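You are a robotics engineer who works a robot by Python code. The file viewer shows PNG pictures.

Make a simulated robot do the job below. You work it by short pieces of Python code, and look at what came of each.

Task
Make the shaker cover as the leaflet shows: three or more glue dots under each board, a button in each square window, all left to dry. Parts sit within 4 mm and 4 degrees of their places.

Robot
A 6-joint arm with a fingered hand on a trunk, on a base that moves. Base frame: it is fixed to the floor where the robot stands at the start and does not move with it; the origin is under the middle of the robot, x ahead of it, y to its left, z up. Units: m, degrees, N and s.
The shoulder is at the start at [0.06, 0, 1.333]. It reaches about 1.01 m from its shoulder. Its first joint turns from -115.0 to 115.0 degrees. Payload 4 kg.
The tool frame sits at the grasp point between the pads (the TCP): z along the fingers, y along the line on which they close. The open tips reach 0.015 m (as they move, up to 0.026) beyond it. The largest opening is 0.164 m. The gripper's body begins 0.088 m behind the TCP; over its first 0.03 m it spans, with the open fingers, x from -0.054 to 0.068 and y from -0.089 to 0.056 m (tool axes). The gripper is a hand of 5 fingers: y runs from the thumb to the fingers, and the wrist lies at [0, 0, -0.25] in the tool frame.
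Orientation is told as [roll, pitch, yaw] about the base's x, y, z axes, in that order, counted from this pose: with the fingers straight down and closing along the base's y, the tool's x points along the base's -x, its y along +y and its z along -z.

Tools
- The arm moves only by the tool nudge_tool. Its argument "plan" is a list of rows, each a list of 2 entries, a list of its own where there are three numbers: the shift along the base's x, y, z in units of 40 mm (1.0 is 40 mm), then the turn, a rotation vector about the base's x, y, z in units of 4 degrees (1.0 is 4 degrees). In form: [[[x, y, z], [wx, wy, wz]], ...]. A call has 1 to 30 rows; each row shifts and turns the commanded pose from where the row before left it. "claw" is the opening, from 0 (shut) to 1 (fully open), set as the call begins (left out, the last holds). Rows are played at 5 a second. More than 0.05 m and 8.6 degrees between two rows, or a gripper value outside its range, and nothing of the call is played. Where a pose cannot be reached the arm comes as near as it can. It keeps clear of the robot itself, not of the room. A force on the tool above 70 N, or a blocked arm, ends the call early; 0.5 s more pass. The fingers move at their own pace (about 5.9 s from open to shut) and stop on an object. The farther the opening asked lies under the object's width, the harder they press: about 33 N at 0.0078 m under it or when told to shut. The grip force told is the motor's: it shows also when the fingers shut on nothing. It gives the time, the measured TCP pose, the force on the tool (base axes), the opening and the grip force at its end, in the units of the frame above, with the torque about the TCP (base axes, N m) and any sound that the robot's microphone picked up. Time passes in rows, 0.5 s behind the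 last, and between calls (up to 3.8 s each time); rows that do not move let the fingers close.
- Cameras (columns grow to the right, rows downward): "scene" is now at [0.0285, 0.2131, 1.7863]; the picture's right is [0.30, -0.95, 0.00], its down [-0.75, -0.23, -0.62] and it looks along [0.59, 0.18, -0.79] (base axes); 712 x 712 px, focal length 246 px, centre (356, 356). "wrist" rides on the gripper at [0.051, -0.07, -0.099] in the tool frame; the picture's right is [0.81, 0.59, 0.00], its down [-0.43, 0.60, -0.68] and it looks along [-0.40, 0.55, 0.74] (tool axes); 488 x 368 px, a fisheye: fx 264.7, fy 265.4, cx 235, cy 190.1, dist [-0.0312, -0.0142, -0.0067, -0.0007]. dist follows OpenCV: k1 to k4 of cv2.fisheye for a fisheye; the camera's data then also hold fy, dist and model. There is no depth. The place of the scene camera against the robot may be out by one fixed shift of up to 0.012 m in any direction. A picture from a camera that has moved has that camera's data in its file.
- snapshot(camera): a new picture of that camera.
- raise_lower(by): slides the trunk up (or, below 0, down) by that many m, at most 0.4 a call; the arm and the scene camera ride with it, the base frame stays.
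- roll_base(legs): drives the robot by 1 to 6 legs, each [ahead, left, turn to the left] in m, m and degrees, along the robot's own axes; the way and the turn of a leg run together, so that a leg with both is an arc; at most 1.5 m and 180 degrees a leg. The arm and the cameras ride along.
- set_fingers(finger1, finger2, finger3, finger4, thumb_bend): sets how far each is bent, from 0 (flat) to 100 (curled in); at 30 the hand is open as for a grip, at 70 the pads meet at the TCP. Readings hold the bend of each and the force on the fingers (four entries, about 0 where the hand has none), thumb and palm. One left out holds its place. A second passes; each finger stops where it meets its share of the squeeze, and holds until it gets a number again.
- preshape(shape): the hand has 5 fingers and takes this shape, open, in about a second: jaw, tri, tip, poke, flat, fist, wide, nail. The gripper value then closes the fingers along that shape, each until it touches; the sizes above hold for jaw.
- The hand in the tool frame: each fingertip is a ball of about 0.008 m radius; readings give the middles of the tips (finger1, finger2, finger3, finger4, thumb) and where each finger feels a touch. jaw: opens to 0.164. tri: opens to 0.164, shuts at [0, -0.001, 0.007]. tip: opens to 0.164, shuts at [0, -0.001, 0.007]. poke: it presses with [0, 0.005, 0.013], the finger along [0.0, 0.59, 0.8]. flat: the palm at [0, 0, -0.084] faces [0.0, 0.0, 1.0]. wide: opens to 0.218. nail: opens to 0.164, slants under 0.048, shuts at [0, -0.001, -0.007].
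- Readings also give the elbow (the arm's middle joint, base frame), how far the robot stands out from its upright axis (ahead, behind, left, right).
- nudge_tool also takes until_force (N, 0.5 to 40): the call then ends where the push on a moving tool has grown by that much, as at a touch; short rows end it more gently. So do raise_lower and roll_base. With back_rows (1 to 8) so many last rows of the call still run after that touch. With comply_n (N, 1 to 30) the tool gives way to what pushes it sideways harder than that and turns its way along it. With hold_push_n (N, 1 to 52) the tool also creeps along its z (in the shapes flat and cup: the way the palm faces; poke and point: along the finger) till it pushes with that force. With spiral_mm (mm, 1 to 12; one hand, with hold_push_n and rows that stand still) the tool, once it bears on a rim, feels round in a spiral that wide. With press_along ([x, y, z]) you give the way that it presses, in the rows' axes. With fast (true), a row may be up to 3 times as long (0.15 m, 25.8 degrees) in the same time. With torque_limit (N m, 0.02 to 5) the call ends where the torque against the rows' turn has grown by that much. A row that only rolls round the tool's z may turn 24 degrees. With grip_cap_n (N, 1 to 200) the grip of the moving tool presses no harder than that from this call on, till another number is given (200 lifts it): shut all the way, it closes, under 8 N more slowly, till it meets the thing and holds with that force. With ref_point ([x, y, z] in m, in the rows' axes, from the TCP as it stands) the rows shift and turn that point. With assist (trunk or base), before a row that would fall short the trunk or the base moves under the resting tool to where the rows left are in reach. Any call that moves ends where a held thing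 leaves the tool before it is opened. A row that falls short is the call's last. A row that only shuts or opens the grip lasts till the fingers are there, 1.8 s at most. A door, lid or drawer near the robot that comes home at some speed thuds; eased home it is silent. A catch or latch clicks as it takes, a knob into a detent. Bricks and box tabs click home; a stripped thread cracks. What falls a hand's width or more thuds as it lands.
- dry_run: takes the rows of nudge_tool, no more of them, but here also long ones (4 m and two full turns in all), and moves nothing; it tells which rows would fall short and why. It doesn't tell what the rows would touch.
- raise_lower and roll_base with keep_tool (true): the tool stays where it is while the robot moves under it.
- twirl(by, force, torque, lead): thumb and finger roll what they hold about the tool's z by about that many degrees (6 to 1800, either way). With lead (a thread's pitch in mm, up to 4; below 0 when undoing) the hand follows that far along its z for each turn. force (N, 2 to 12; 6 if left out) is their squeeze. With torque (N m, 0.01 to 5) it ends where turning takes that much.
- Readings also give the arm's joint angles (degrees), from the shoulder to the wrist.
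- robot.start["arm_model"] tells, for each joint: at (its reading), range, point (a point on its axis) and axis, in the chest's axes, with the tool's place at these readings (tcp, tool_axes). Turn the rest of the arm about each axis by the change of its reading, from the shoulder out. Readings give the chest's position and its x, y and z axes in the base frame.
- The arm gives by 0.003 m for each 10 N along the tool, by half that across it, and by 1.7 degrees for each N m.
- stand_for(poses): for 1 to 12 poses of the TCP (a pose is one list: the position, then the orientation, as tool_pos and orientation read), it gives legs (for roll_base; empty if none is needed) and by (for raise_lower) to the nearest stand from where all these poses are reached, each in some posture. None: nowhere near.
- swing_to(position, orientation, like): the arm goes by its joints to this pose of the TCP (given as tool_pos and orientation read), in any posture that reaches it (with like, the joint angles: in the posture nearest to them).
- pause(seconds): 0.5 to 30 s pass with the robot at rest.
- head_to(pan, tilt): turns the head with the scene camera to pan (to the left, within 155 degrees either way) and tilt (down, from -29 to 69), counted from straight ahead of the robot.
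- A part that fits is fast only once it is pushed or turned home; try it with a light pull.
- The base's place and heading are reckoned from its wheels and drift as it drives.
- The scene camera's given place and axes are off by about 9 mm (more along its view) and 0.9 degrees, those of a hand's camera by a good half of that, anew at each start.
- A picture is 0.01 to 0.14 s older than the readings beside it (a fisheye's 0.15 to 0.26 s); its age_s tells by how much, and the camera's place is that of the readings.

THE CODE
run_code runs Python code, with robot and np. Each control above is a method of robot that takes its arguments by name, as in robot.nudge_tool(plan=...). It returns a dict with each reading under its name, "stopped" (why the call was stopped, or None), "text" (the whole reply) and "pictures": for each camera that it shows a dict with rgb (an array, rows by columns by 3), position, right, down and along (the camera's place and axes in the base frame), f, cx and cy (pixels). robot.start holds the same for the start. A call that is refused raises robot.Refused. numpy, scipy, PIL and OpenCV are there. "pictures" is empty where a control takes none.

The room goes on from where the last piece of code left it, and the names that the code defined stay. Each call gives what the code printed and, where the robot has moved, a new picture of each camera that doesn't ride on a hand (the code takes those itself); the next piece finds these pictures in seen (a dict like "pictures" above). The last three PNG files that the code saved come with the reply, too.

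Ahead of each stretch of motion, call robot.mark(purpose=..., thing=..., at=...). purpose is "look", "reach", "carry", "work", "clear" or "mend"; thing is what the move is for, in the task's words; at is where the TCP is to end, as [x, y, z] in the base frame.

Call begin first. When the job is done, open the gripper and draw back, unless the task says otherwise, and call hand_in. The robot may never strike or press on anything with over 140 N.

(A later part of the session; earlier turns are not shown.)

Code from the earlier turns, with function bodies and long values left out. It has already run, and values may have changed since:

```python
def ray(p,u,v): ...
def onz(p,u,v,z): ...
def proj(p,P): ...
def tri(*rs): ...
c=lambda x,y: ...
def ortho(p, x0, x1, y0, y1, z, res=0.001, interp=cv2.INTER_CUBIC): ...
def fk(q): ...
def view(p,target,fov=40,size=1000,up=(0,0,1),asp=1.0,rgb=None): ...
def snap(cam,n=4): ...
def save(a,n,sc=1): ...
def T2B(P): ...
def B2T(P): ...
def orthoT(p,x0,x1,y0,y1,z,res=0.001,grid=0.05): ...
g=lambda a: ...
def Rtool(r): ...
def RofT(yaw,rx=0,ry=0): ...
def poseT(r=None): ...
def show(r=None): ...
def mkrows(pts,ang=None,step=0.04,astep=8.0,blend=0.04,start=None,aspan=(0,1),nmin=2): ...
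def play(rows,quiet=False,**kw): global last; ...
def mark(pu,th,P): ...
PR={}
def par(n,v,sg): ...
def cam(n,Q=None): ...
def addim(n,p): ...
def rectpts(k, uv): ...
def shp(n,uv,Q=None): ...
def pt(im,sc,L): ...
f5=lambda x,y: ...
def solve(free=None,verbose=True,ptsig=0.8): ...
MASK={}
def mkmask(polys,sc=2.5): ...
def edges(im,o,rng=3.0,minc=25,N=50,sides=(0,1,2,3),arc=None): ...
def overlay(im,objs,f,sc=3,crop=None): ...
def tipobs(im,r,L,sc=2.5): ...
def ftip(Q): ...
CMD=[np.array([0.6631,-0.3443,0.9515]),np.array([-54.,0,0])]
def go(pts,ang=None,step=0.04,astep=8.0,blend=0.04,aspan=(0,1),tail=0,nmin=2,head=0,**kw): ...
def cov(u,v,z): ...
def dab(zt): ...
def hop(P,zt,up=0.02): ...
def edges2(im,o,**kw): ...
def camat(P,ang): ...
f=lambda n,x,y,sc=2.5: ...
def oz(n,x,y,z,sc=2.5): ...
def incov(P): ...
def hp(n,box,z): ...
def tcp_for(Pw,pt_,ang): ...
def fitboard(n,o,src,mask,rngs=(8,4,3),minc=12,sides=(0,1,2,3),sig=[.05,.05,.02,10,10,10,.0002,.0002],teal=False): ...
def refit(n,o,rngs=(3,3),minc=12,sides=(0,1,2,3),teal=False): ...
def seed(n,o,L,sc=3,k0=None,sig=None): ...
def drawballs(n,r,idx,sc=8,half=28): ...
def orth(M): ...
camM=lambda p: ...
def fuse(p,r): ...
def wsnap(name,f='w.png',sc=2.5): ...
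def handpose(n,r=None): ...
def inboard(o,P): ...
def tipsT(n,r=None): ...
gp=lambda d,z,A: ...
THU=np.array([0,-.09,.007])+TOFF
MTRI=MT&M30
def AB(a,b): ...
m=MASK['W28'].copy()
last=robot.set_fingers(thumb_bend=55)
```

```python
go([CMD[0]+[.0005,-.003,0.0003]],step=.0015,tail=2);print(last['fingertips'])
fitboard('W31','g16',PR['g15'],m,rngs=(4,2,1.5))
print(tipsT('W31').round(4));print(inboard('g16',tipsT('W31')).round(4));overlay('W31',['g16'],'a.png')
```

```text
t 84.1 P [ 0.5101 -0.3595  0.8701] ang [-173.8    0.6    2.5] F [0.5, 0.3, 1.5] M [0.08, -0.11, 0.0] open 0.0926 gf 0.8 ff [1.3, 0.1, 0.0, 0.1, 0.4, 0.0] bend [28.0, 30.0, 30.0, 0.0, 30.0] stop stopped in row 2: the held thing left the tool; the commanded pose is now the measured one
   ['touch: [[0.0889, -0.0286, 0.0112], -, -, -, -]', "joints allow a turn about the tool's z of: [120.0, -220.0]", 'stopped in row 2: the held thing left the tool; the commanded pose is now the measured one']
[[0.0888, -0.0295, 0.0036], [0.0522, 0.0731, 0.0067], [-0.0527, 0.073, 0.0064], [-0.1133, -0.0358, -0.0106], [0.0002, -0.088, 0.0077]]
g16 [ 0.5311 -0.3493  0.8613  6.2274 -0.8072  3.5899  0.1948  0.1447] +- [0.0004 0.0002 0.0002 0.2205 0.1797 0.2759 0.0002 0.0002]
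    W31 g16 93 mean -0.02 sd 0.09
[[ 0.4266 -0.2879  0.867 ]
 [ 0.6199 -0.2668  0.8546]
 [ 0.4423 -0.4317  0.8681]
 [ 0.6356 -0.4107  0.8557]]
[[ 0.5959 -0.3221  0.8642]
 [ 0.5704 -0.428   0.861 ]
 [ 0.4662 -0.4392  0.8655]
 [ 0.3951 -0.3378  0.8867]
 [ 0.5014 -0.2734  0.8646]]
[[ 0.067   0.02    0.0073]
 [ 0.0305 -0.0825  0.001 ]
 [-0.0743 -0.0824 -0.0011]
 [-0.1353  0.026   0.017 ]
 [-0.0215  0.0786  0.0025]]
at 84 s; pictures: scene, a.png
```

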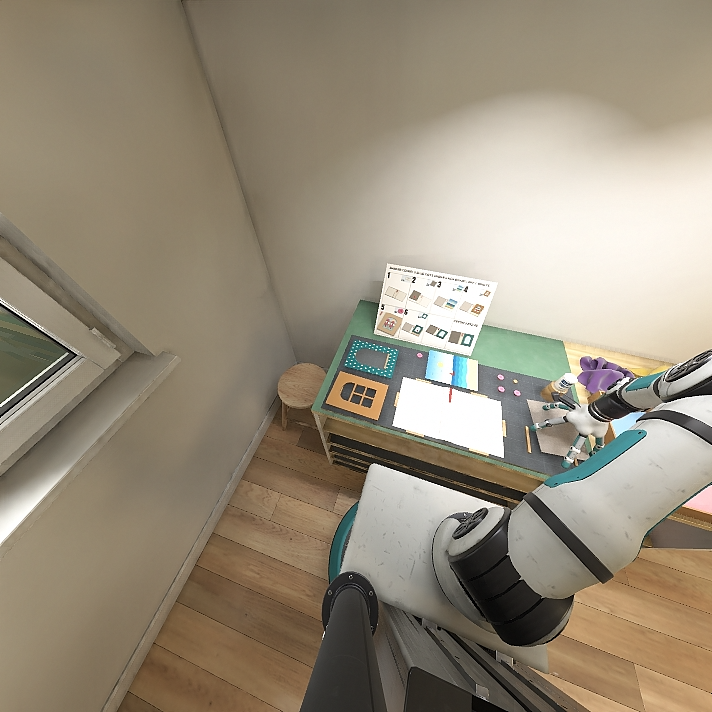

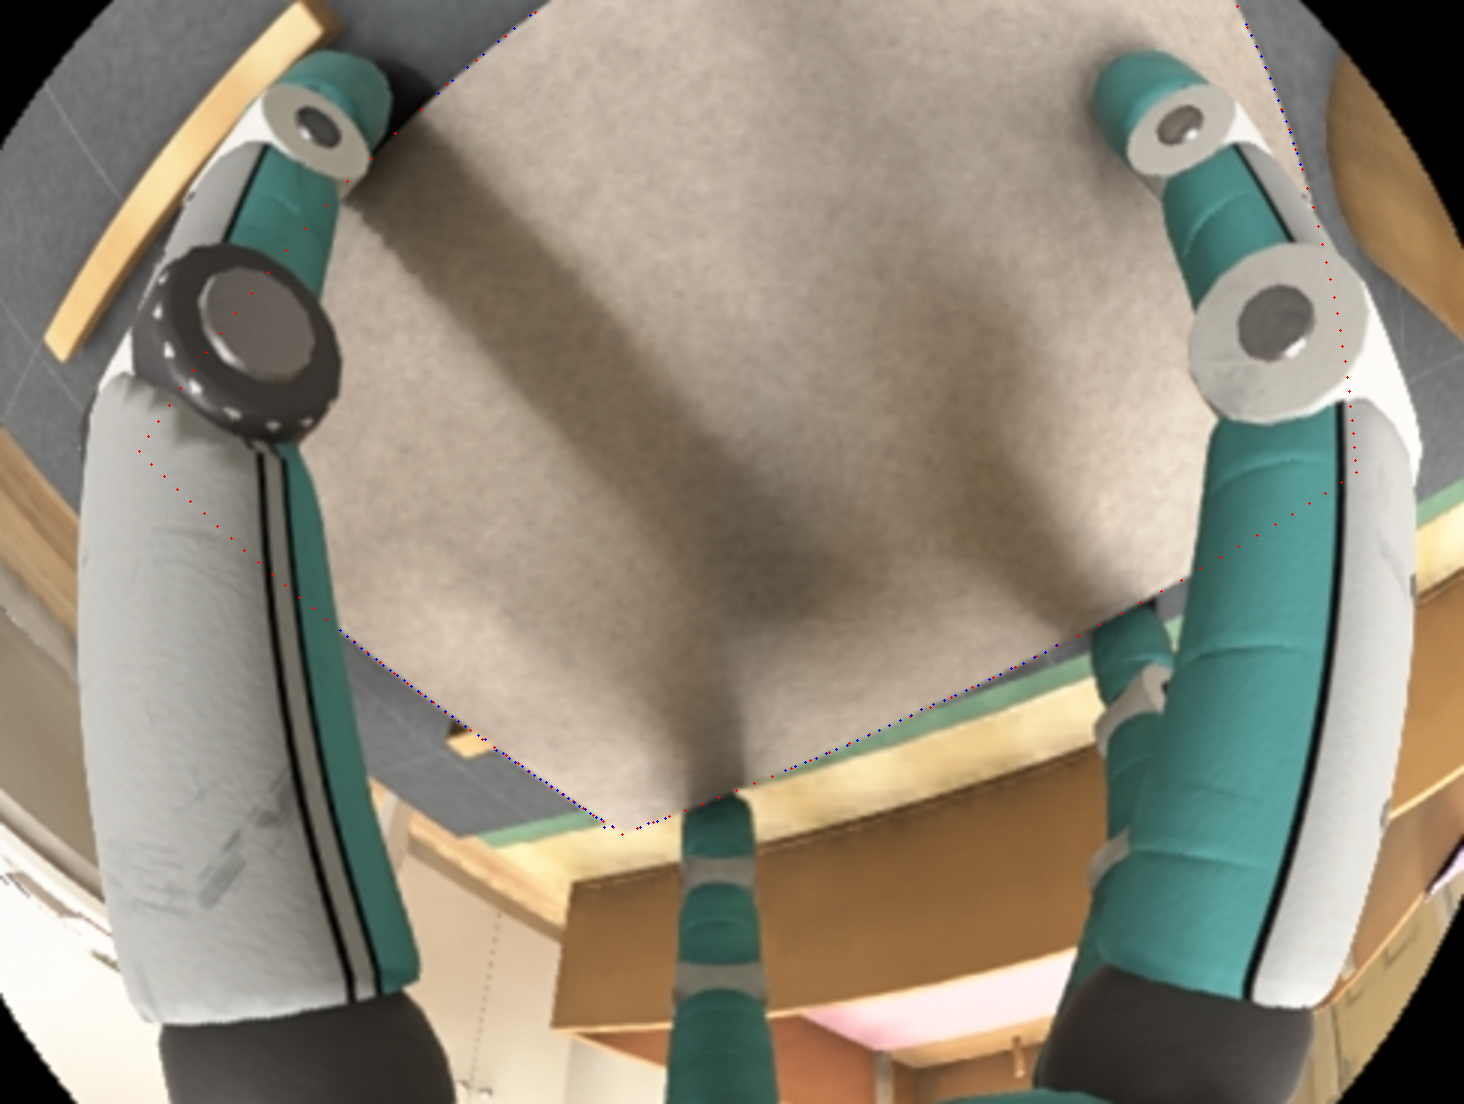

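```python
CMD[:]=list(poseT())
A=CMD[1]+[0,-.85,0]
go([CMD[0]+[0,.001,-.0014]],A,step=.002,grip_cap_n=7)
last=robot.set_fingers(thumb_bend=40,finger2=38,finger3=38);show();print(last['fingertips'])
fitboard('W32','g17',PR['g16'],m,rngs=(4,2,1.5))
print(tipsT('W32').round(4));print(inboard('g17',tipsT('W32')).round(4));overlay('W32',['g17'],'a.png')
```

```text
t 84.7 P [ 0.5097 -0.3572  0.8701] ang [-174.1   -0.     2. ] F [1.0, -0.7, 3.0] M [0.14, -0.21, -0.03] open 0.0926 gf 1.4 ff [2.8, 0.0, 0.2, 0.1, 0.0, 0.0] bend [28.0, 30.0, 30.0, 0.0, 30.0] stop None
   ['touch: [[0.0889, -0.0274, 0.0105], -, -, -, -]', "joints allow a turn about the tool's z of: [120.0, -220.0]"]
t 86.0 P [ 0.5099 -0.3577  0.8697] ang [-174.   -0.    2.] F [1.9, -1.6, 1.3] M [0.13, -0.21, 0.0] open 0.0951 gf 2.6 ff [2.8, 0.1, 0.0, 0.0, 2.3, 0.0] bend [28.0, 30.0, 29.0, 0.0, 12.0] stop None
   ['mean force: [0.89, -1.08, 2.98]', 'touch: [[0.0876, -0.028, 0.0101], -, -, -, [0.0051, -0.1006, 0.0095]]']
[[0.0896, -0.0282, 0.0037], [0.0532, 0.0731, 0.0048], [-0.0534, 0.074, 0.0058], [-0.1133, -0.0358, -0.0106], [0.0001, -0.0934, 0.0048]]
g17 [ 0.5308 -0.3487  0.8617  6.1298 -0.3389  3.6682  0.1948  0.1447] +- [0.0004 0.0002 0.0002 0.2178 0.1691 0.2683 0.0002 0.0002]
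    W32 g17 94 mean -0.01 sd 0.09
[[ 0.4264 -0.2872  0.868 ]
 [ 0.6197 -0.2664  0.8555]
 [ 0.4418 -0.431   0.8679]
 [ 0.6352 -0.4103  0.8554]]
[[ 0.597  -0.322   0.8633]
 [ 0.5715 -0.4266  0.8632]
 [ 0.4656 -0.4387  0.8659]
 [ 0.3951 -0.3358  0.8846]
 [ 0.5012 -0.2666  0.8655]]
[[ 0.0685  0.0195  0.006 ]
 [ 0.032  -0.0817  0.0036]
 [-0.0745 -0.0825 -0.0005]
 [-0.1347  0.0274  0.0143]
 [-0.0208  0.0848  0.0024]]
at 86 s; pictures: scene, a.png
```

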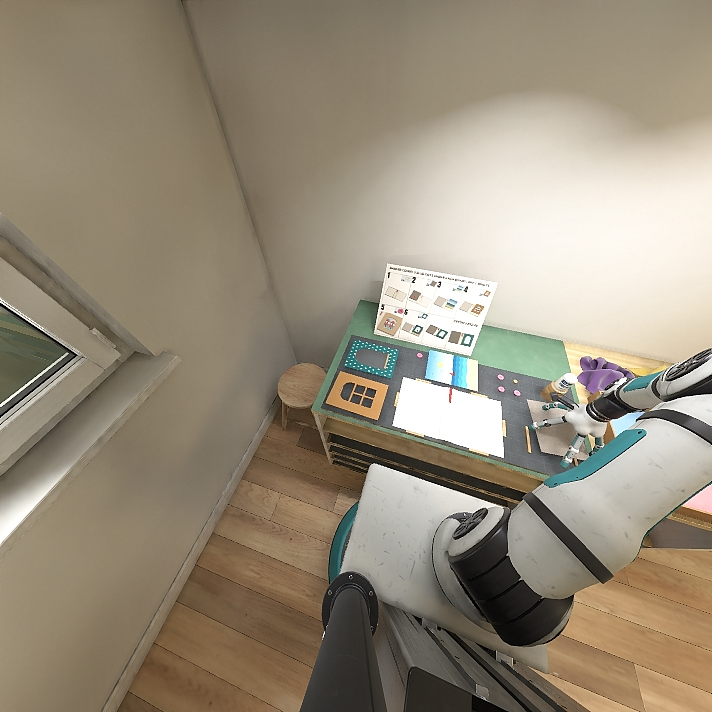

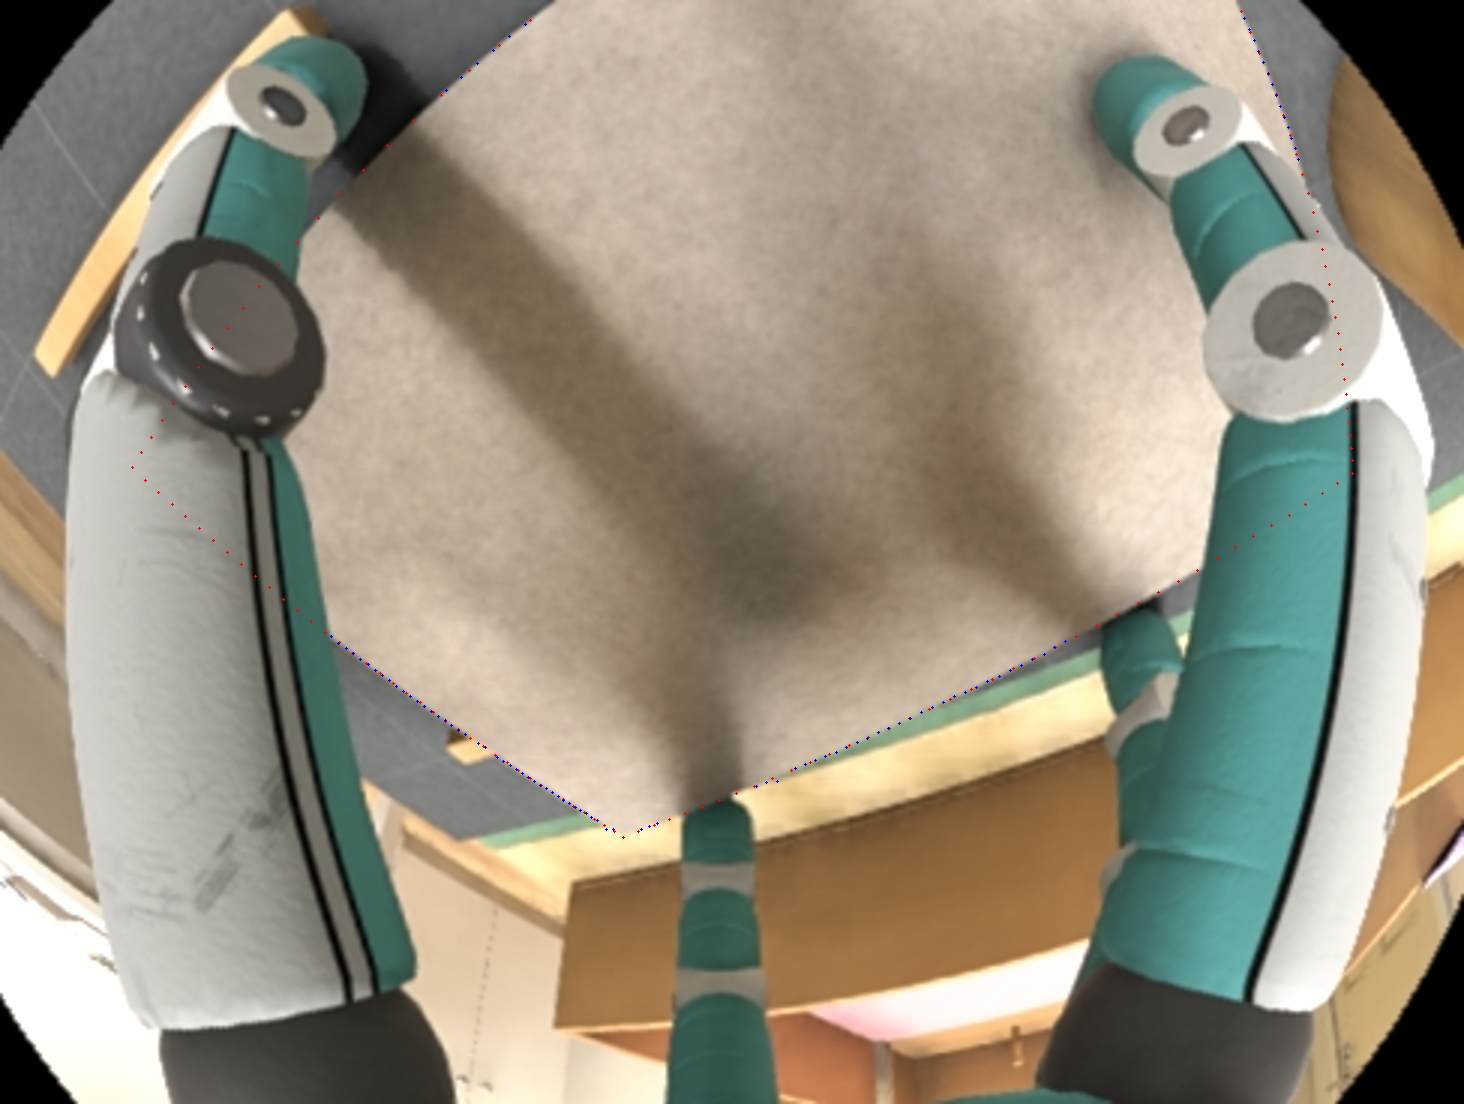

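```python
last=robot.set_fingers(thumb_bend=60,finger2=60,finger3=60);show();print(last['fingertips'])
fitboard('W33','g18',PR['g17'],m,rngs=(4,2,1.5))
print(tipsT('W33').round(4));print(inboard('g18',tipsT('W33')).round(4));overlay('W33',['g18'],'a.png')
```

```text
t 87.2 P [ 0.5102 -0.3593  0.869 ] ang [-173.9   -0.3    2. ] F [1.3, -3.1, 2.4] M [0.11, -0.26, -0.02] open 0.0949 gf 3.2 ff [2.8, 0.9, 1.1, 0.1, 1.8, 0.0] bend [28.0, 32.0, 33.0, 0.0, 31.0] stop None
   ['mean force: [1.67, -2.4, 2.6]', 'touch: [[0.0882, -0.0292, 0.0098], [0.0495, 0.062, 0.01], [-0.0489, 0.0605, 0.0071], -, [0.0052, -0.1007, 0.0088]]']
[[0.0889, -0.029, 0.0047], [0.0503, 0.0691, 0.007], [-0.0485, 0.0674, 0.0089], [-0.1133, -0.0358, -0.0106], [-0.0002, -0.0942, 0.0041]]
g18 [ 0.5302 -0.347   0.8614  5.0579 -0.3996  3.716   0.1948  0.1447] +- [0.0004 0.0002 0.0002 0.2222 0.1733 0.2445 0.0002 0.0002]
    W33 g18 96 mean -0.00 sd 0.09
[[ 0.427  -0.2835  0.8677]
 [ 0.6207 -0.2663  0.855 ]
 [ 0.4398 -0.4276  0.8679]
 [ 0.6335 -0.4104  0.8552]]
[[ 0.5965 -0.3221  0.862 ]
 [ 0.5685 -0.4237  0.8612]
 [ 0.47   -0.4325  0.8627]
 [ 0.3954 -0.3367  0.8843]
 [ 0.501  -0.2667  0.8656]]
[[ 0.068   0.0189  0.005 ]
 [ 0.0313 -0.0798  0.0017]
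 [-0.0674 -0.0799 -0.0032]
 [-0.1347  0.0221  0.0141]
 [-0.0222  0.0825  0.0028]]
at 87 s; pictures: scene, a.png
```

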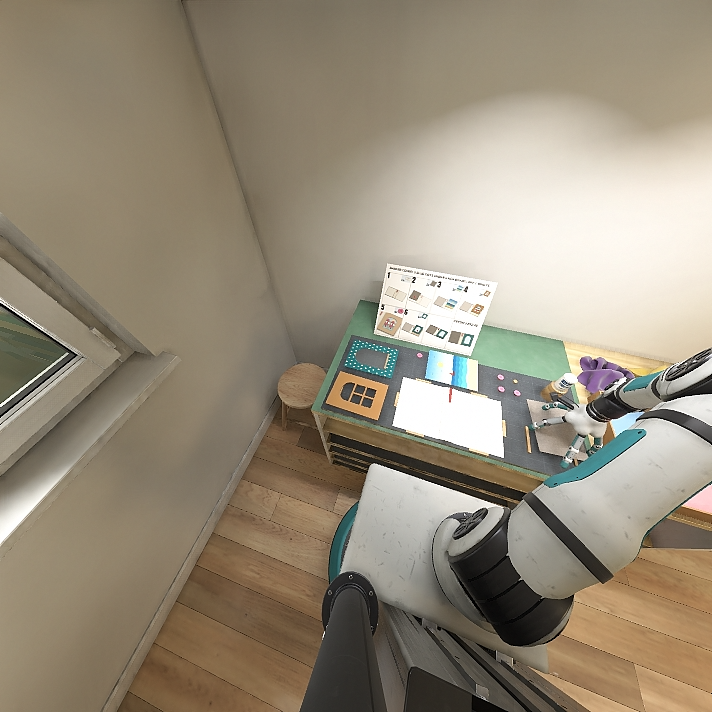

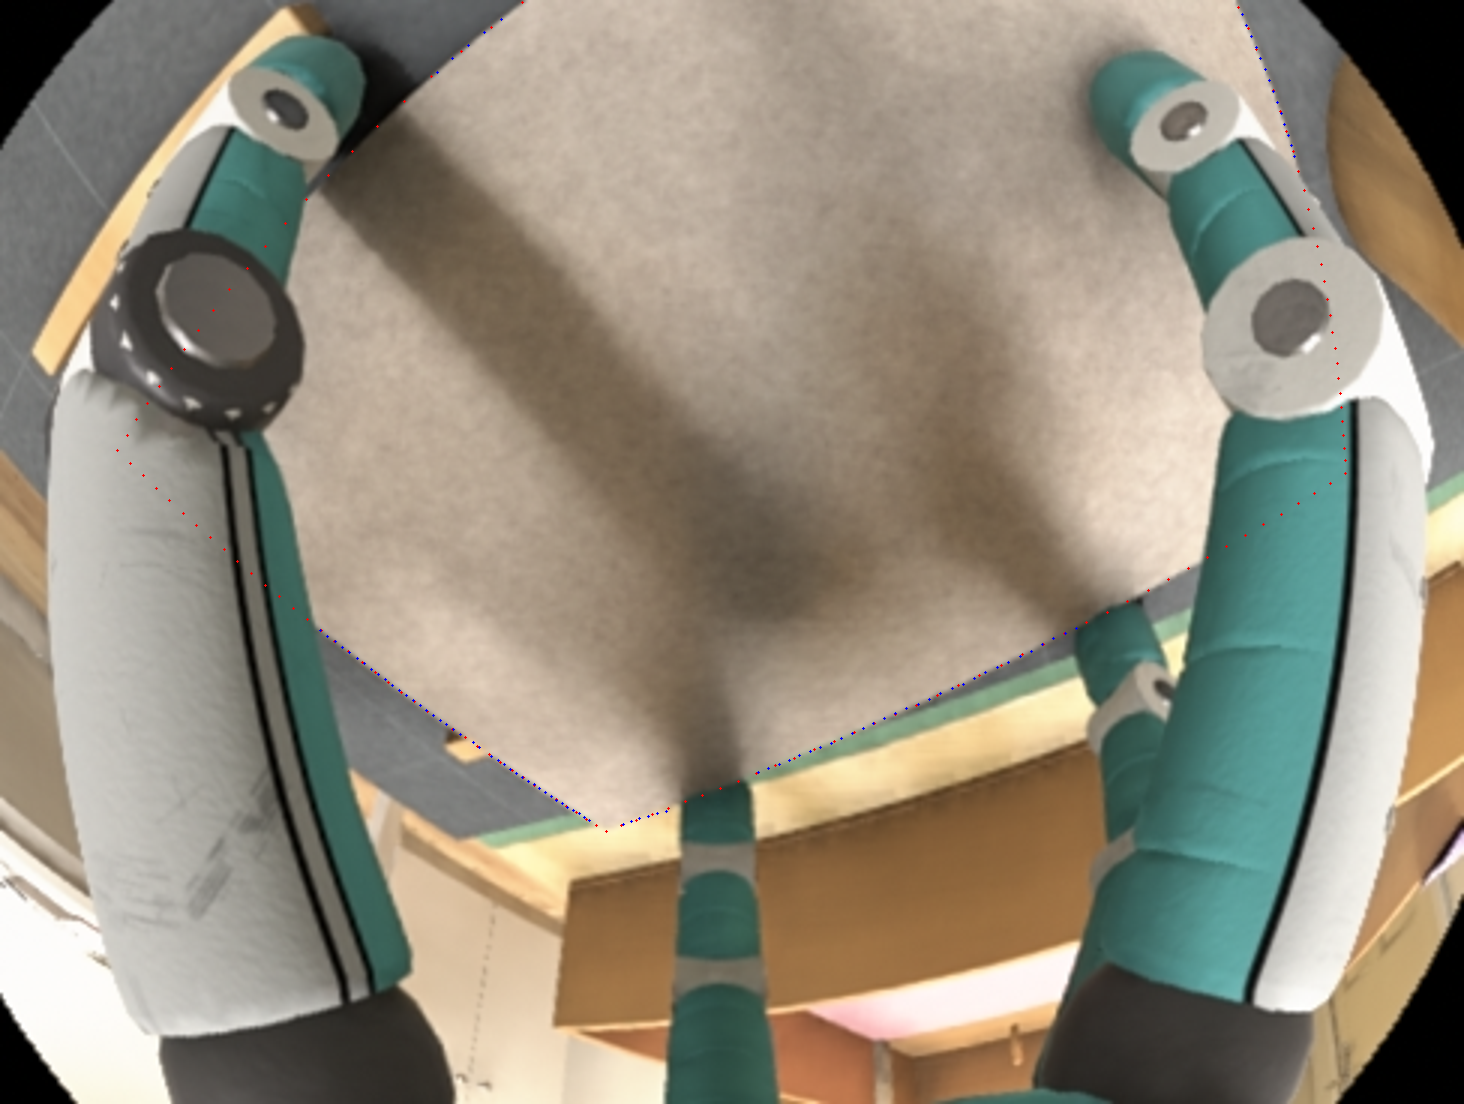

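```python
go([CMD[0]+[.0004,-.004,0]],step=.002,tail=3);print(last['fingertips'])
if last['stopped']: CMD[:]=list(poseT());last=robot.pause(seconds=.8);show();print(last['fingertips'])
fitboard('W34','g19',PR['g18'],m,rngs=(4,2,1.5))
print(tipsT('W34').round(4));print(inboard('g19',tipsT('W34')).round(4));overlay('W34',['g19'],'a.png')
```

```text
t 88.8 P [ 0.5116 -0.3621  0.8698] ang [-173.7   -0.2    1.9] F [0.4, 0.4, 1.5] M [0.1, -0.12, 0.01] open 0.0954 gf 1.2 ff [1.2, 0.7, 0.1, 0.0, 0.0, 0.0] bend [28.0, 34.0, 34.0, 0.0, 31.0] stop stopped in row 5: the held thing left the tool; the commanded pose is now the measured one
   ['mean force: [0.92, 1.0, 3.48]', 'touch: [[0.0869, -0.0303, 0.0099], [0.0496, 0.0618, 0.0115], -, -, -]', "joints allow a turn about the tool's z of: [120.0, -220.0]", 'stopped in row 5: the held thing left the tool; the commanded pose is now the measured one']
[[0.0877, -0.0301, 0.0044], [0.0487, 0.0653, 0.0078], [-0.0478, 0.0656, 0.01], [-0.1133, -0.0358, -0.0106], [0.0, -0.0981, 0.0022]]
t 89.6 P [ 0.5117 -0.3625  0.87  ] ang [-173.8   -0.2    1.9] F [2.2, -1.5, 2.0] M [0.04, -0.18, -0.03] open 0.0948 gf 1.0 ff [1.3, 1.1, 0.0, 0.1, 0.1, 0.1] bend [29.0, 34.0, 34.0, 0.0, 31.0] stop None
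   ['mean force: [0.91, -0.35, 1.72]', 'touch: [[0.0862, -0.0303, 0.0105], [0.0493, 0.0623, 0.0128], -, -, -]']
[[0.0873, -0.0299, 0.0041], [0.0479, 0.0649, 0.0079], [-0.0478, 0.0656, 0.01], [-0.1133, -0.0358, -0.0106], [0.0, -0.0981, 0.0022]]
g19 [ 0.5308 -0.3461  0.8618  4.5272 -0.4407  4.0865  0.1948  0.1447] +- [0.0004 0.0003 0.0002 0.2779 0.2317 0.2816 0.0002 0.0002]
    W34 g19 94 mean 0.00 sd 0.11
[[ 0.4282 -0.2816  0.8687]
 [ 0.6219 -0.2663  0.8547]
 [ 0.4396 -0.4259  0.8689]
 [ 0.6333 -0.4106  0.855 ]]
[[ 0.5962 -0.3248  0.8638]
 [ 0.5673 -0.4233  0.8613]
 [ 0.4722 -0.4344  0.8623]
 [ 0.3968 -0.3406  0.8849]
 [ 0.5022 -0.2664  0.8684]]
[[ 0.0667  0.0161  0.0068]
 [ 0.0303 -0.0799  0.0015]
 [-0.0652 -0.0834 -0.0044]
 [-0.1345  0.016   0.0135]
 [-0.0226  0.0817  0.0052]]
at 90 s; pictures: scene, a.png
```

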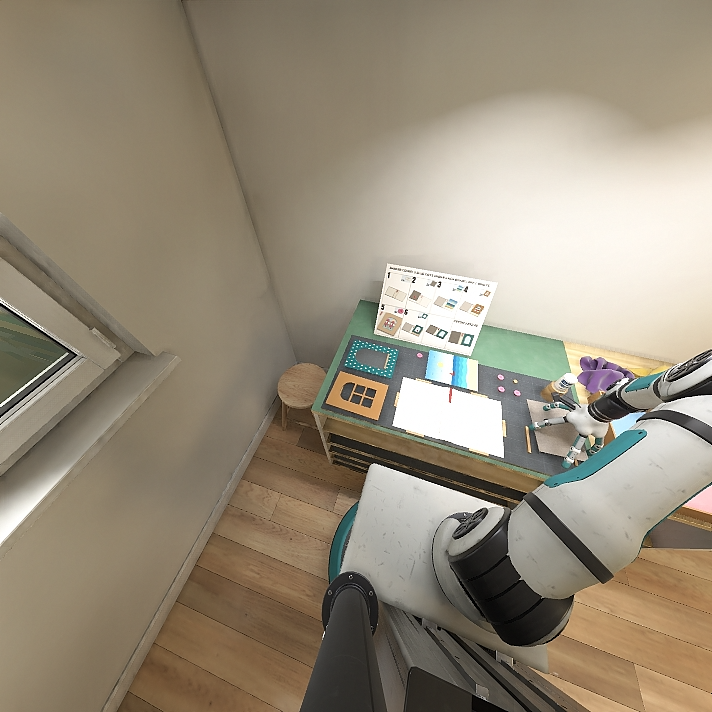

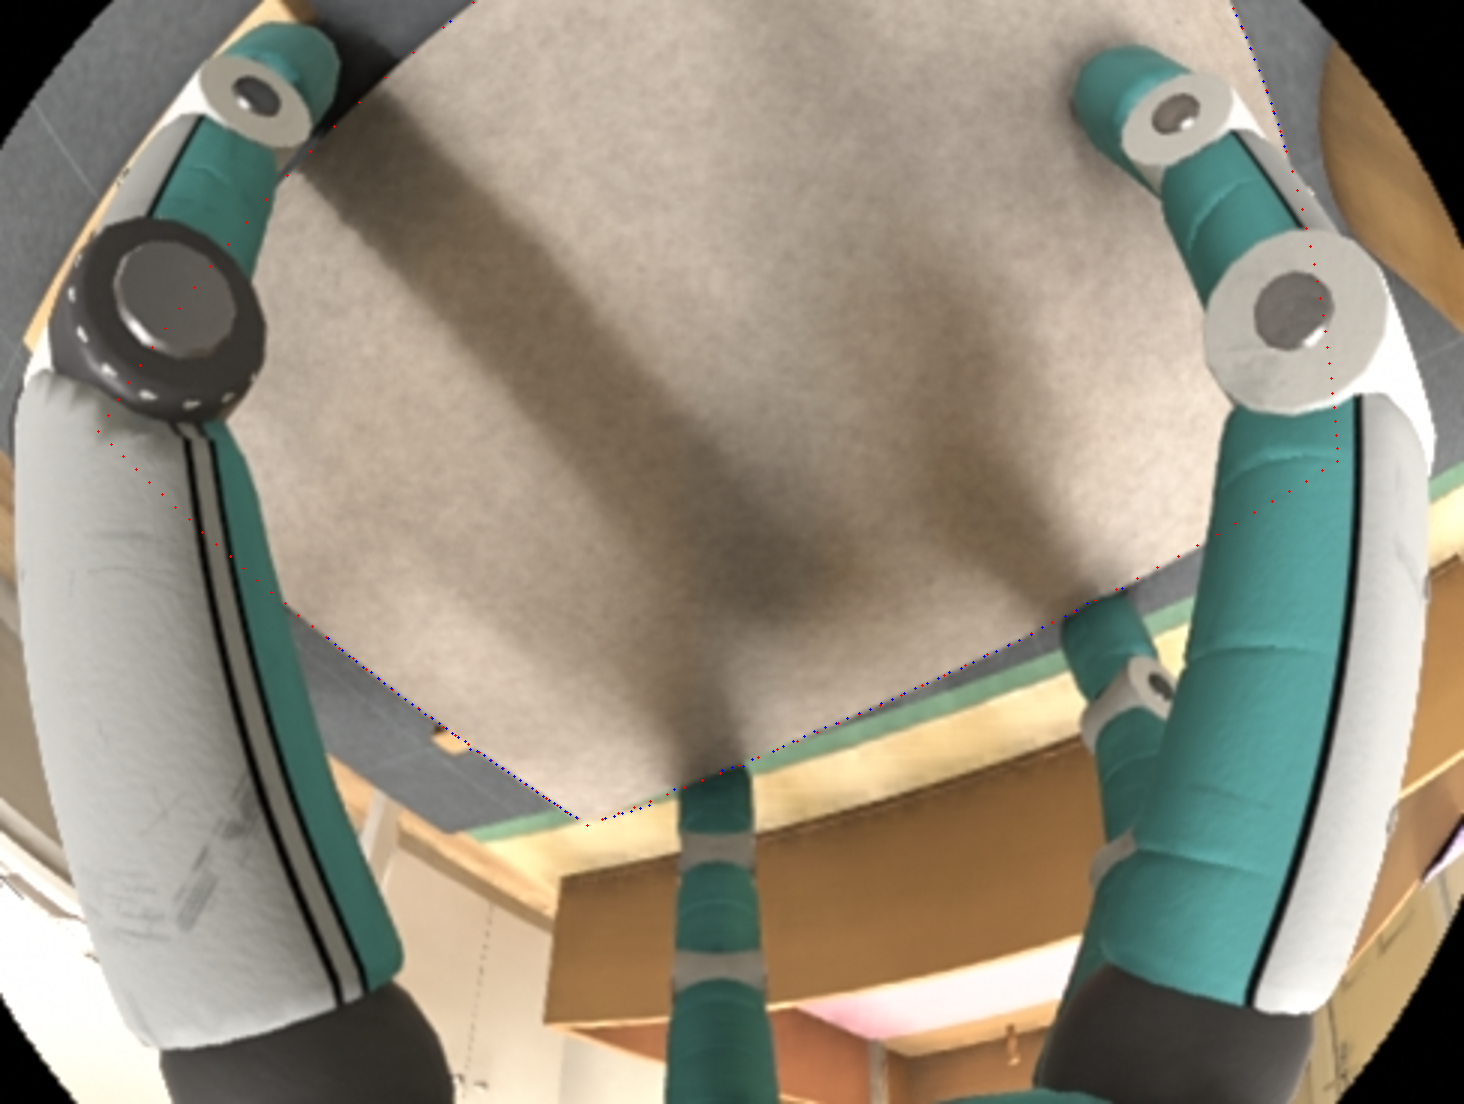

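```python
last=robot.preshape(shape='tri');show();print(last['fingertips'])
last=robot.pause(seconds=.5)
W35=wsnap('W35',sc=3);addim('W35',W35);MASK['W35']=MTRI;print(last['fingertips'])
```

```text
t 90.5 P [ 0.5113 -0.3621  0.8697] ang [-173.8   -0.2    2. ] F [0.5, 0.2, 0.6] M [0.01, -0.06, -0.02] open 0.1639 gf 0.1 ff [0.1, 0.6, 0.0, 0.1, 0.0, 0.1] bend [26.0, 32.0, 33.0, 0.0, 25.0] stop None
   ['touch: [-, [0.0507, 0.0691, 0.0149], -, -, -]']
[[0.0893, -0.031, 0.0034], [0.0503, 0.0692, 0.0089], [-0.0492, 0.0662, 0.0092], [-0.1133, -0.0358, -0.0106], [0.0008, -0.099, 0.0027]]
[[0.0993, -0.0342, -0.0008], [0.0522, 0.0713, 0.0075], [-0.0492, 0.0676, 0.0094], [-0.1133, -0.0358, -0.0106], [-0.0001, -0.0964, 0.0041]]
at 91 s; pictures: scene, w.png
```

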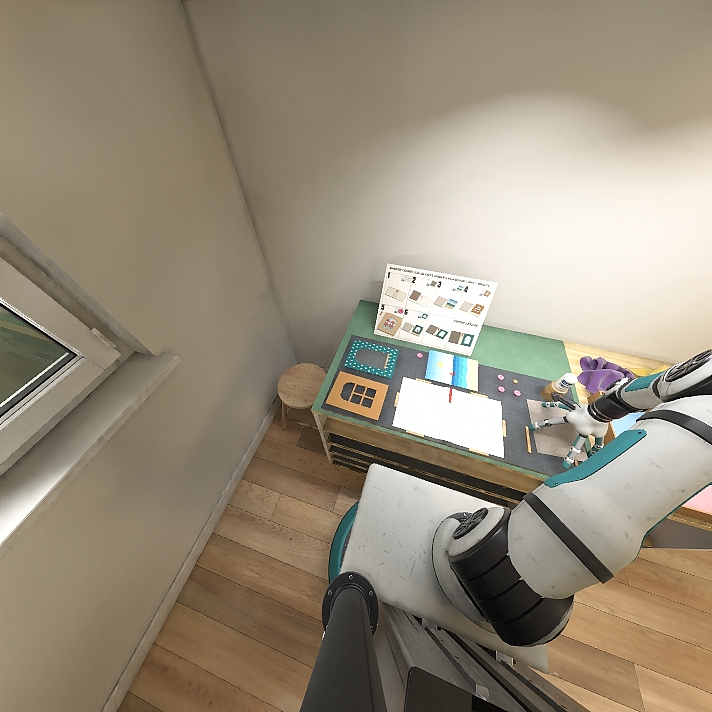

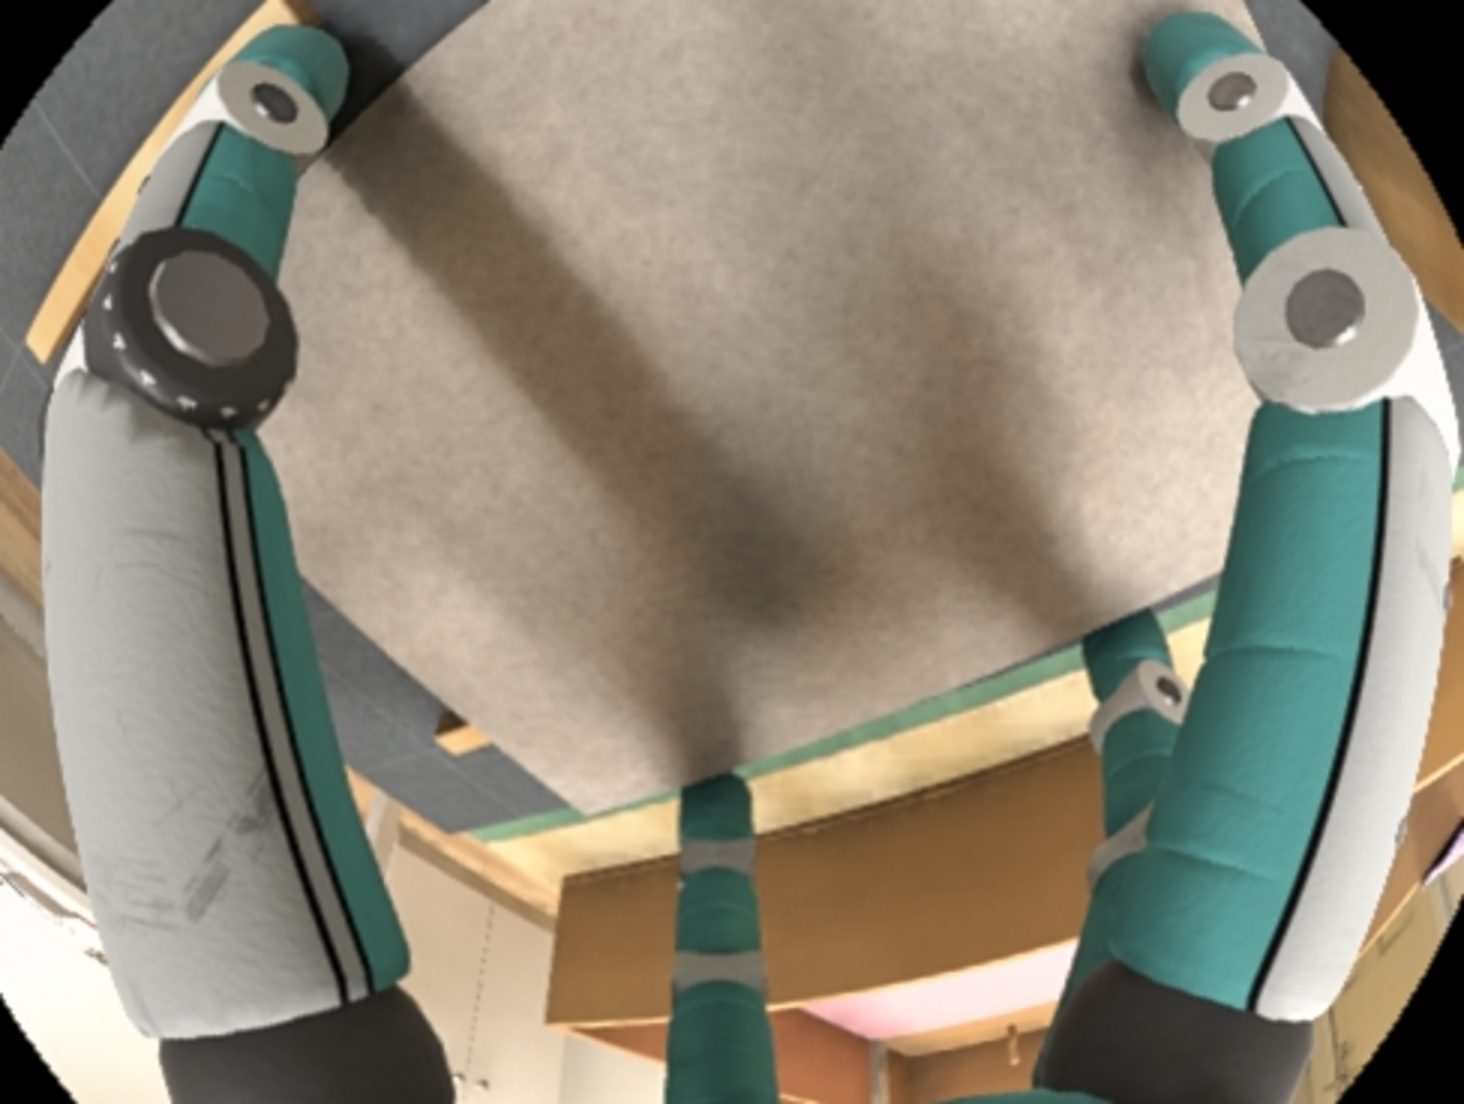

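```python
last=robot.pause(seconds=1.2);print(last['fingertips'])
k=PR['g19'].copy();k[2]=.8606;k[4]=-4;k[5]=-.2
fitboard('W36','g20',k,MTRI,rngs=(3,2,1.5),sig=[.05,.05,.001,10,.3,.3,.0002,.0002])
P_,M_=handpose('W36');print(P_,CMD)
k=PR['g20'];ya=np.radians(k[3]);eu=np.array([np.cos(ya),np.sin(ya),0]);ev=np.array([-np.sin(ya),np.cos(ya),0])
A=AB(-.55,2.1)
Tt=np.array([k[0],k[1],.8616])-.0065*eu+.0811*ev
Q=tcp_for(Tt,THU,A);print(Tt,Q,A)
mark('mend','grey board',Q)
go([CMD[0]+[.003,0,.004],Q+[0,-.002,.004],Q],A,step=.005,blend=.003,tail=2)
fitboard('W37','g21',PR['g20'],MTRI,rngs=(3,2,1.5),sig=[.05,.05,.001,10,.3,.3,.0002,.0002])
print(tipsT('W37').round(4));print(inboard('g21',tipsT('W37')).round(4));overlay('W37',['g21'],'a.png')
```

```text
[[0.0979, -0.0335, 0.0001], [0.0507, 0.0706, 0.0071], [-0.0492, 0.0676, 0.0094], [-0.1133, -0.0358, -0.0106], [-0.0001, -0.0964, 0.0041]]
g20 [ 0.5287 -0.3457  0.8608  4.7382 -4.0365 -0.1792  0.1948  0.1447] +- [0.0007 0.0002 0.0003 0.3131 0.2319 0.2592 0.0002 0.0002]
    W36 g20 78 mean -0.00 sd 0.10
[[ 0.4257 -0.2818  0.856 ]
 [ 0.6198 -0.2657  0.8555]
 [ 0.4376 -0.4257  0.8662]
 [ 0.6318 -0.4096  0.8657]]
[ 0.51079216 -0.36292865  0.86937955] [array([ 0.51156636, -0.36210952,  0.8698    ]), array([-173.7       ,   -0.20849519,    1.88852582])]
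[ 0.51553868 -0.26542251  0.8616    ] [ 0.52224015 -0.35431087  0.86848473] [np.float64(-175.26181333013207), np.float64(-0.7215861431515643), np.float64(2.047391862348693)]
t 93.9 P [ 0.5223 -0.3553  0.8683] ang [-175.2   -0.7    2.1] F [0.3, -0.2, 0.0] M [0.03, 0.01, 0.0] open 0.1634 gf 0.0 ff [0.0, 0.2, 0.1, 0.0, 0.0, 0.1] bend [9.0, 30.0, 30.0, 0.0, 30.0] stop None
   ['mean force: [0.16, -0.18, 0.43]', "joints allow a turn about the tool's z of: [120.0, -220.0]"]
g21 [ 0.5301 -0.3458  0.8606  5.033  -4.1578  0.2719  0.1949  0.1447] +- [0.0003 0.0002 0.0002 0.1838 0.1953 0.1633 0.0002 0.0002]
    W37 g21 84 mean -0.01 sd 0.19
[[ 0.4267 -0.2825  0.8565]
 [ 0.6208 -0.2655  0.8544]
 [ 0.4394 -0.4262  0.8669]
 [ 0.6335 -0.4092  0.8648]]
[[ 0.6284 -0.3115  0.8711]
 [ 0.5822 -0.4248  0.8616]
 [ 0.4764 -0.4336  0.865 ]
 [ 0.4077 -0.3298  0.8834]
 [ 0.5148 -0.2658  0.8612]]
[[ 0.1008  0.0247  0.0134]
 [ 0.045  -0.0832 -0.0045]
 [-0.0611 -0.0828 -0.0023]
 [-0.1207  0.025   0.0233]
 [-0.0082  0.0809  0.0063]]
at 94 s; pictures: scene, a.png
```

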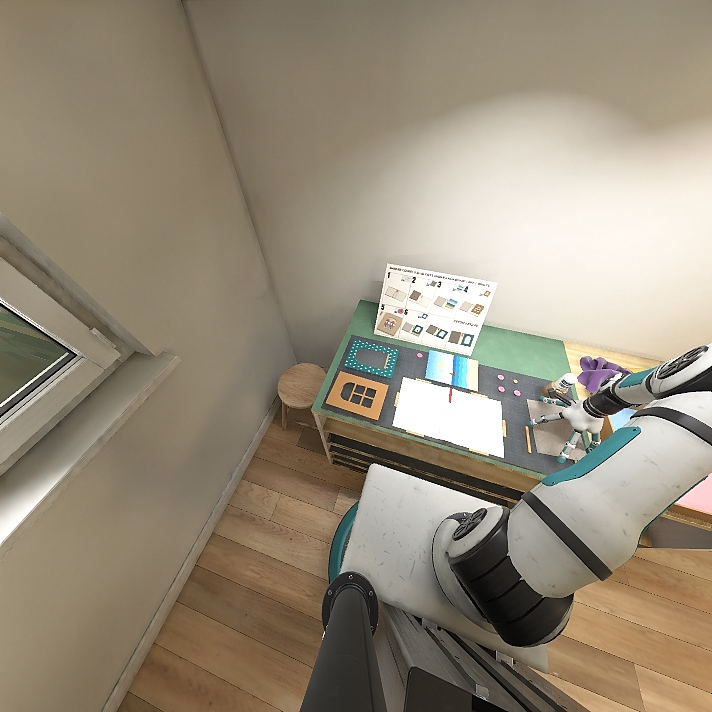

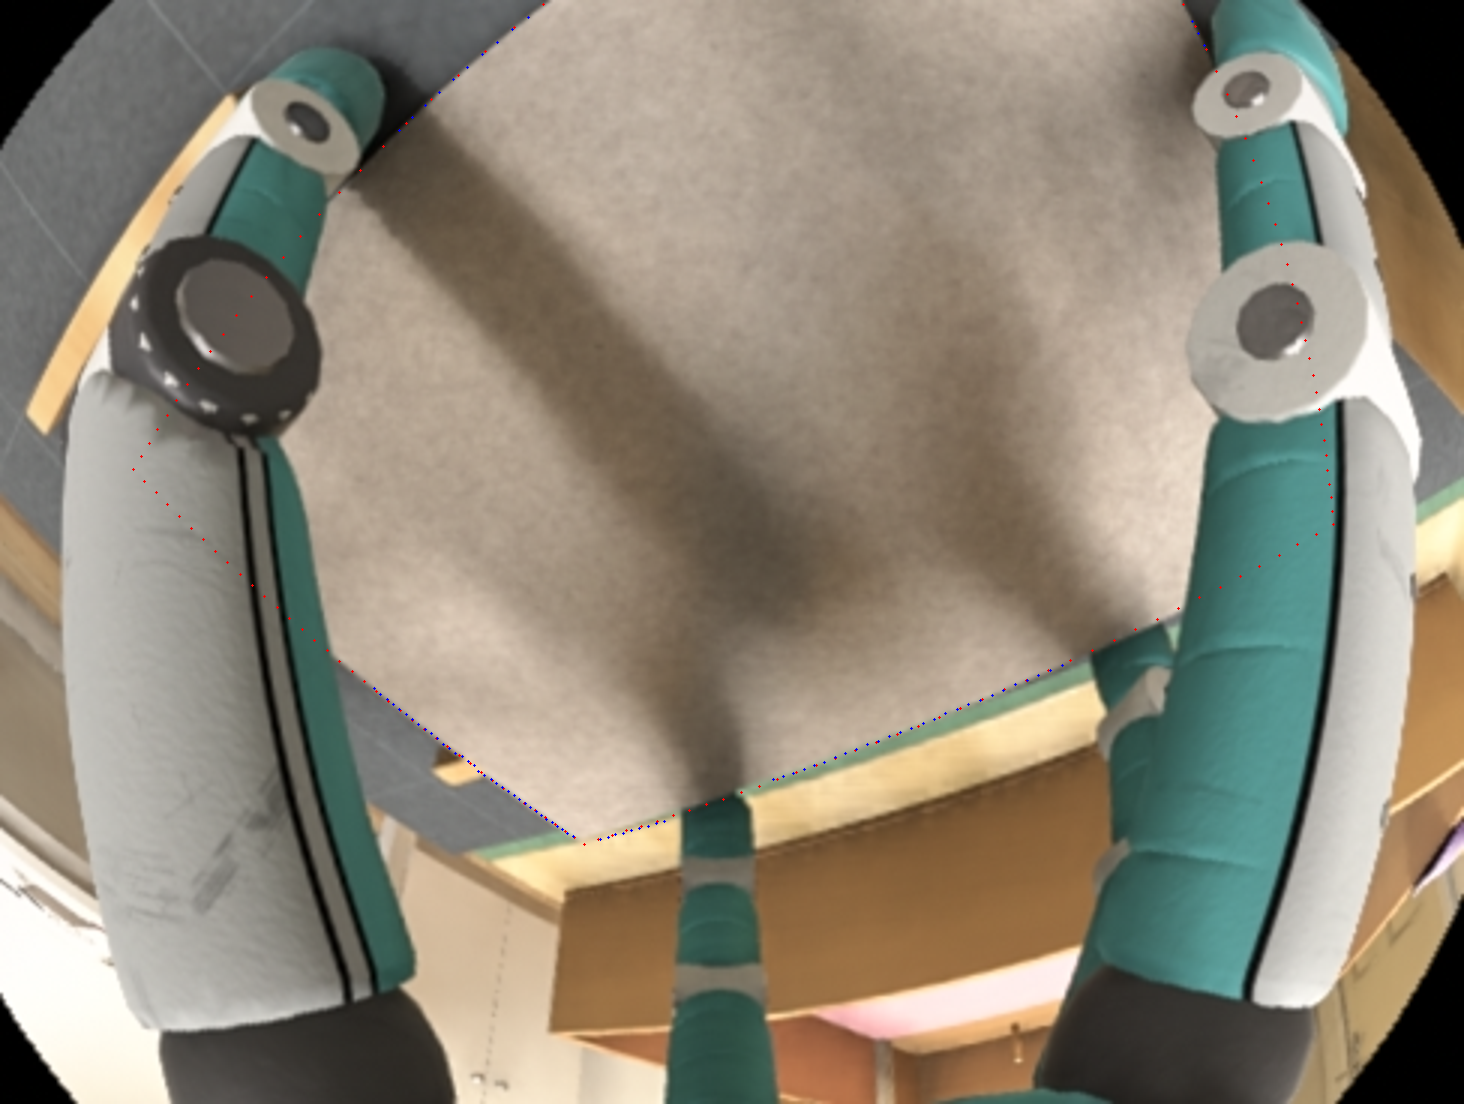

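```python
last=robot.set_fingers(finger1=26);show();print(last['fingertips'])
go([CMD[0]+ev*.0008],tail=1);print(last['fingertips'])
m=MTRI.copy();m[0:140,365:]=0;m[140:260,375:]=0
k=PR['g21'].copy();k[2]=.8616;k[4]=-.4;k[5]=3.7
fitboard('W38','g22',k,m,rngs=(3,2,1.5))
print(tipsT('W38').round(4));print(inboard('g22',tipsT('W38')).round(4));overlay('W38',['g22'],'a.png')
```

```text
t 95.2 P [ 0.5223 -0.3554  0.8684] ang [-175.2   -0.7    2.1] F [0.0, 0.1, -0.2] M [0.0, -0.01, -0.01] open 0.101 gf 0.0 ff [0.2, 0.0, 0.0, 0.0, 0.0, 0.0] bend [17.0, 30.0, 30.0, 0.0, 30.0] stop None
   ['mean force: [-0.04, 0.07, 0.18]']
[[0.1006, -0.032, -0.0011], [0.0533, 0.0734, 0.0058], [-0.0529, 0.0732, 0.0064], [-0.1133, -0.0358, -0.0106], [-0.0005, -0.0908, 0.007]]
t 96.3 P [ 0.5224 -0.3553  0.8686] ang [-175.2   -0.6    2.2] F [0.5, 0.4, 0.5] M [0.08, -0.11, 0.03] open 0.0969 gf 1.0 ff [1.0, 0.1, 0.0, 0.1, 0.0, 0.0] bend [22.0, 30.0, 30.0, 0.0, 30.0] stop None
   ['touch: [[0.0939, -0.0307, 0.0103], -, -, -, -]', "joints allow a turn about the tool's z of: [120.0, -220.0]"]
[[0.0937, -0.031, 0.0032], [0.0533, 0.0734, 0.0058], [-0.0529, 0.0732, 0.0064], [-0.1133, -0.0358, -0.0106], [-0.0005, -0.0908, 0.007]]
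g22 [ 0.5308 -0.3461  0.8622  4.3467 -0.3094  3.9839  0.1949  0.1447] +- [0.0023 0.0002 0.0007 0.7803 0.6564 0.6485 0.0002 0.0002]
    W38 g22 72 mean -0.01 sd 0.10
[[ 0.4284 -0.2813  0.869 ]
 [ 0.6223 -0.2666  0.8554]
 [ 0.4394 -0.4255  0.869 ]
 [ 0.6332 -0.4108  0.8554]]
[[ 0.614  -0.3173  0.8623]
 [ 0.5825 -0.4248  0.8619]
 [ 0.4767 -0.4335  0.8652]
 [ 0.4079 -0.3298  0.8838]
 [ 0.515  -0.2657  0.8616]]
[[ 0.0849  0.0223  0.006 ]
 [ 0.0454 -0.0824  0.0028]
 [-0.0607 -0.0831 -0.0012]
 [-0.1225  0.0255  0.013 ]
 [-0.0096  0.0813 -0.0013]]
at 96 s; pictures: scene, a.png
```

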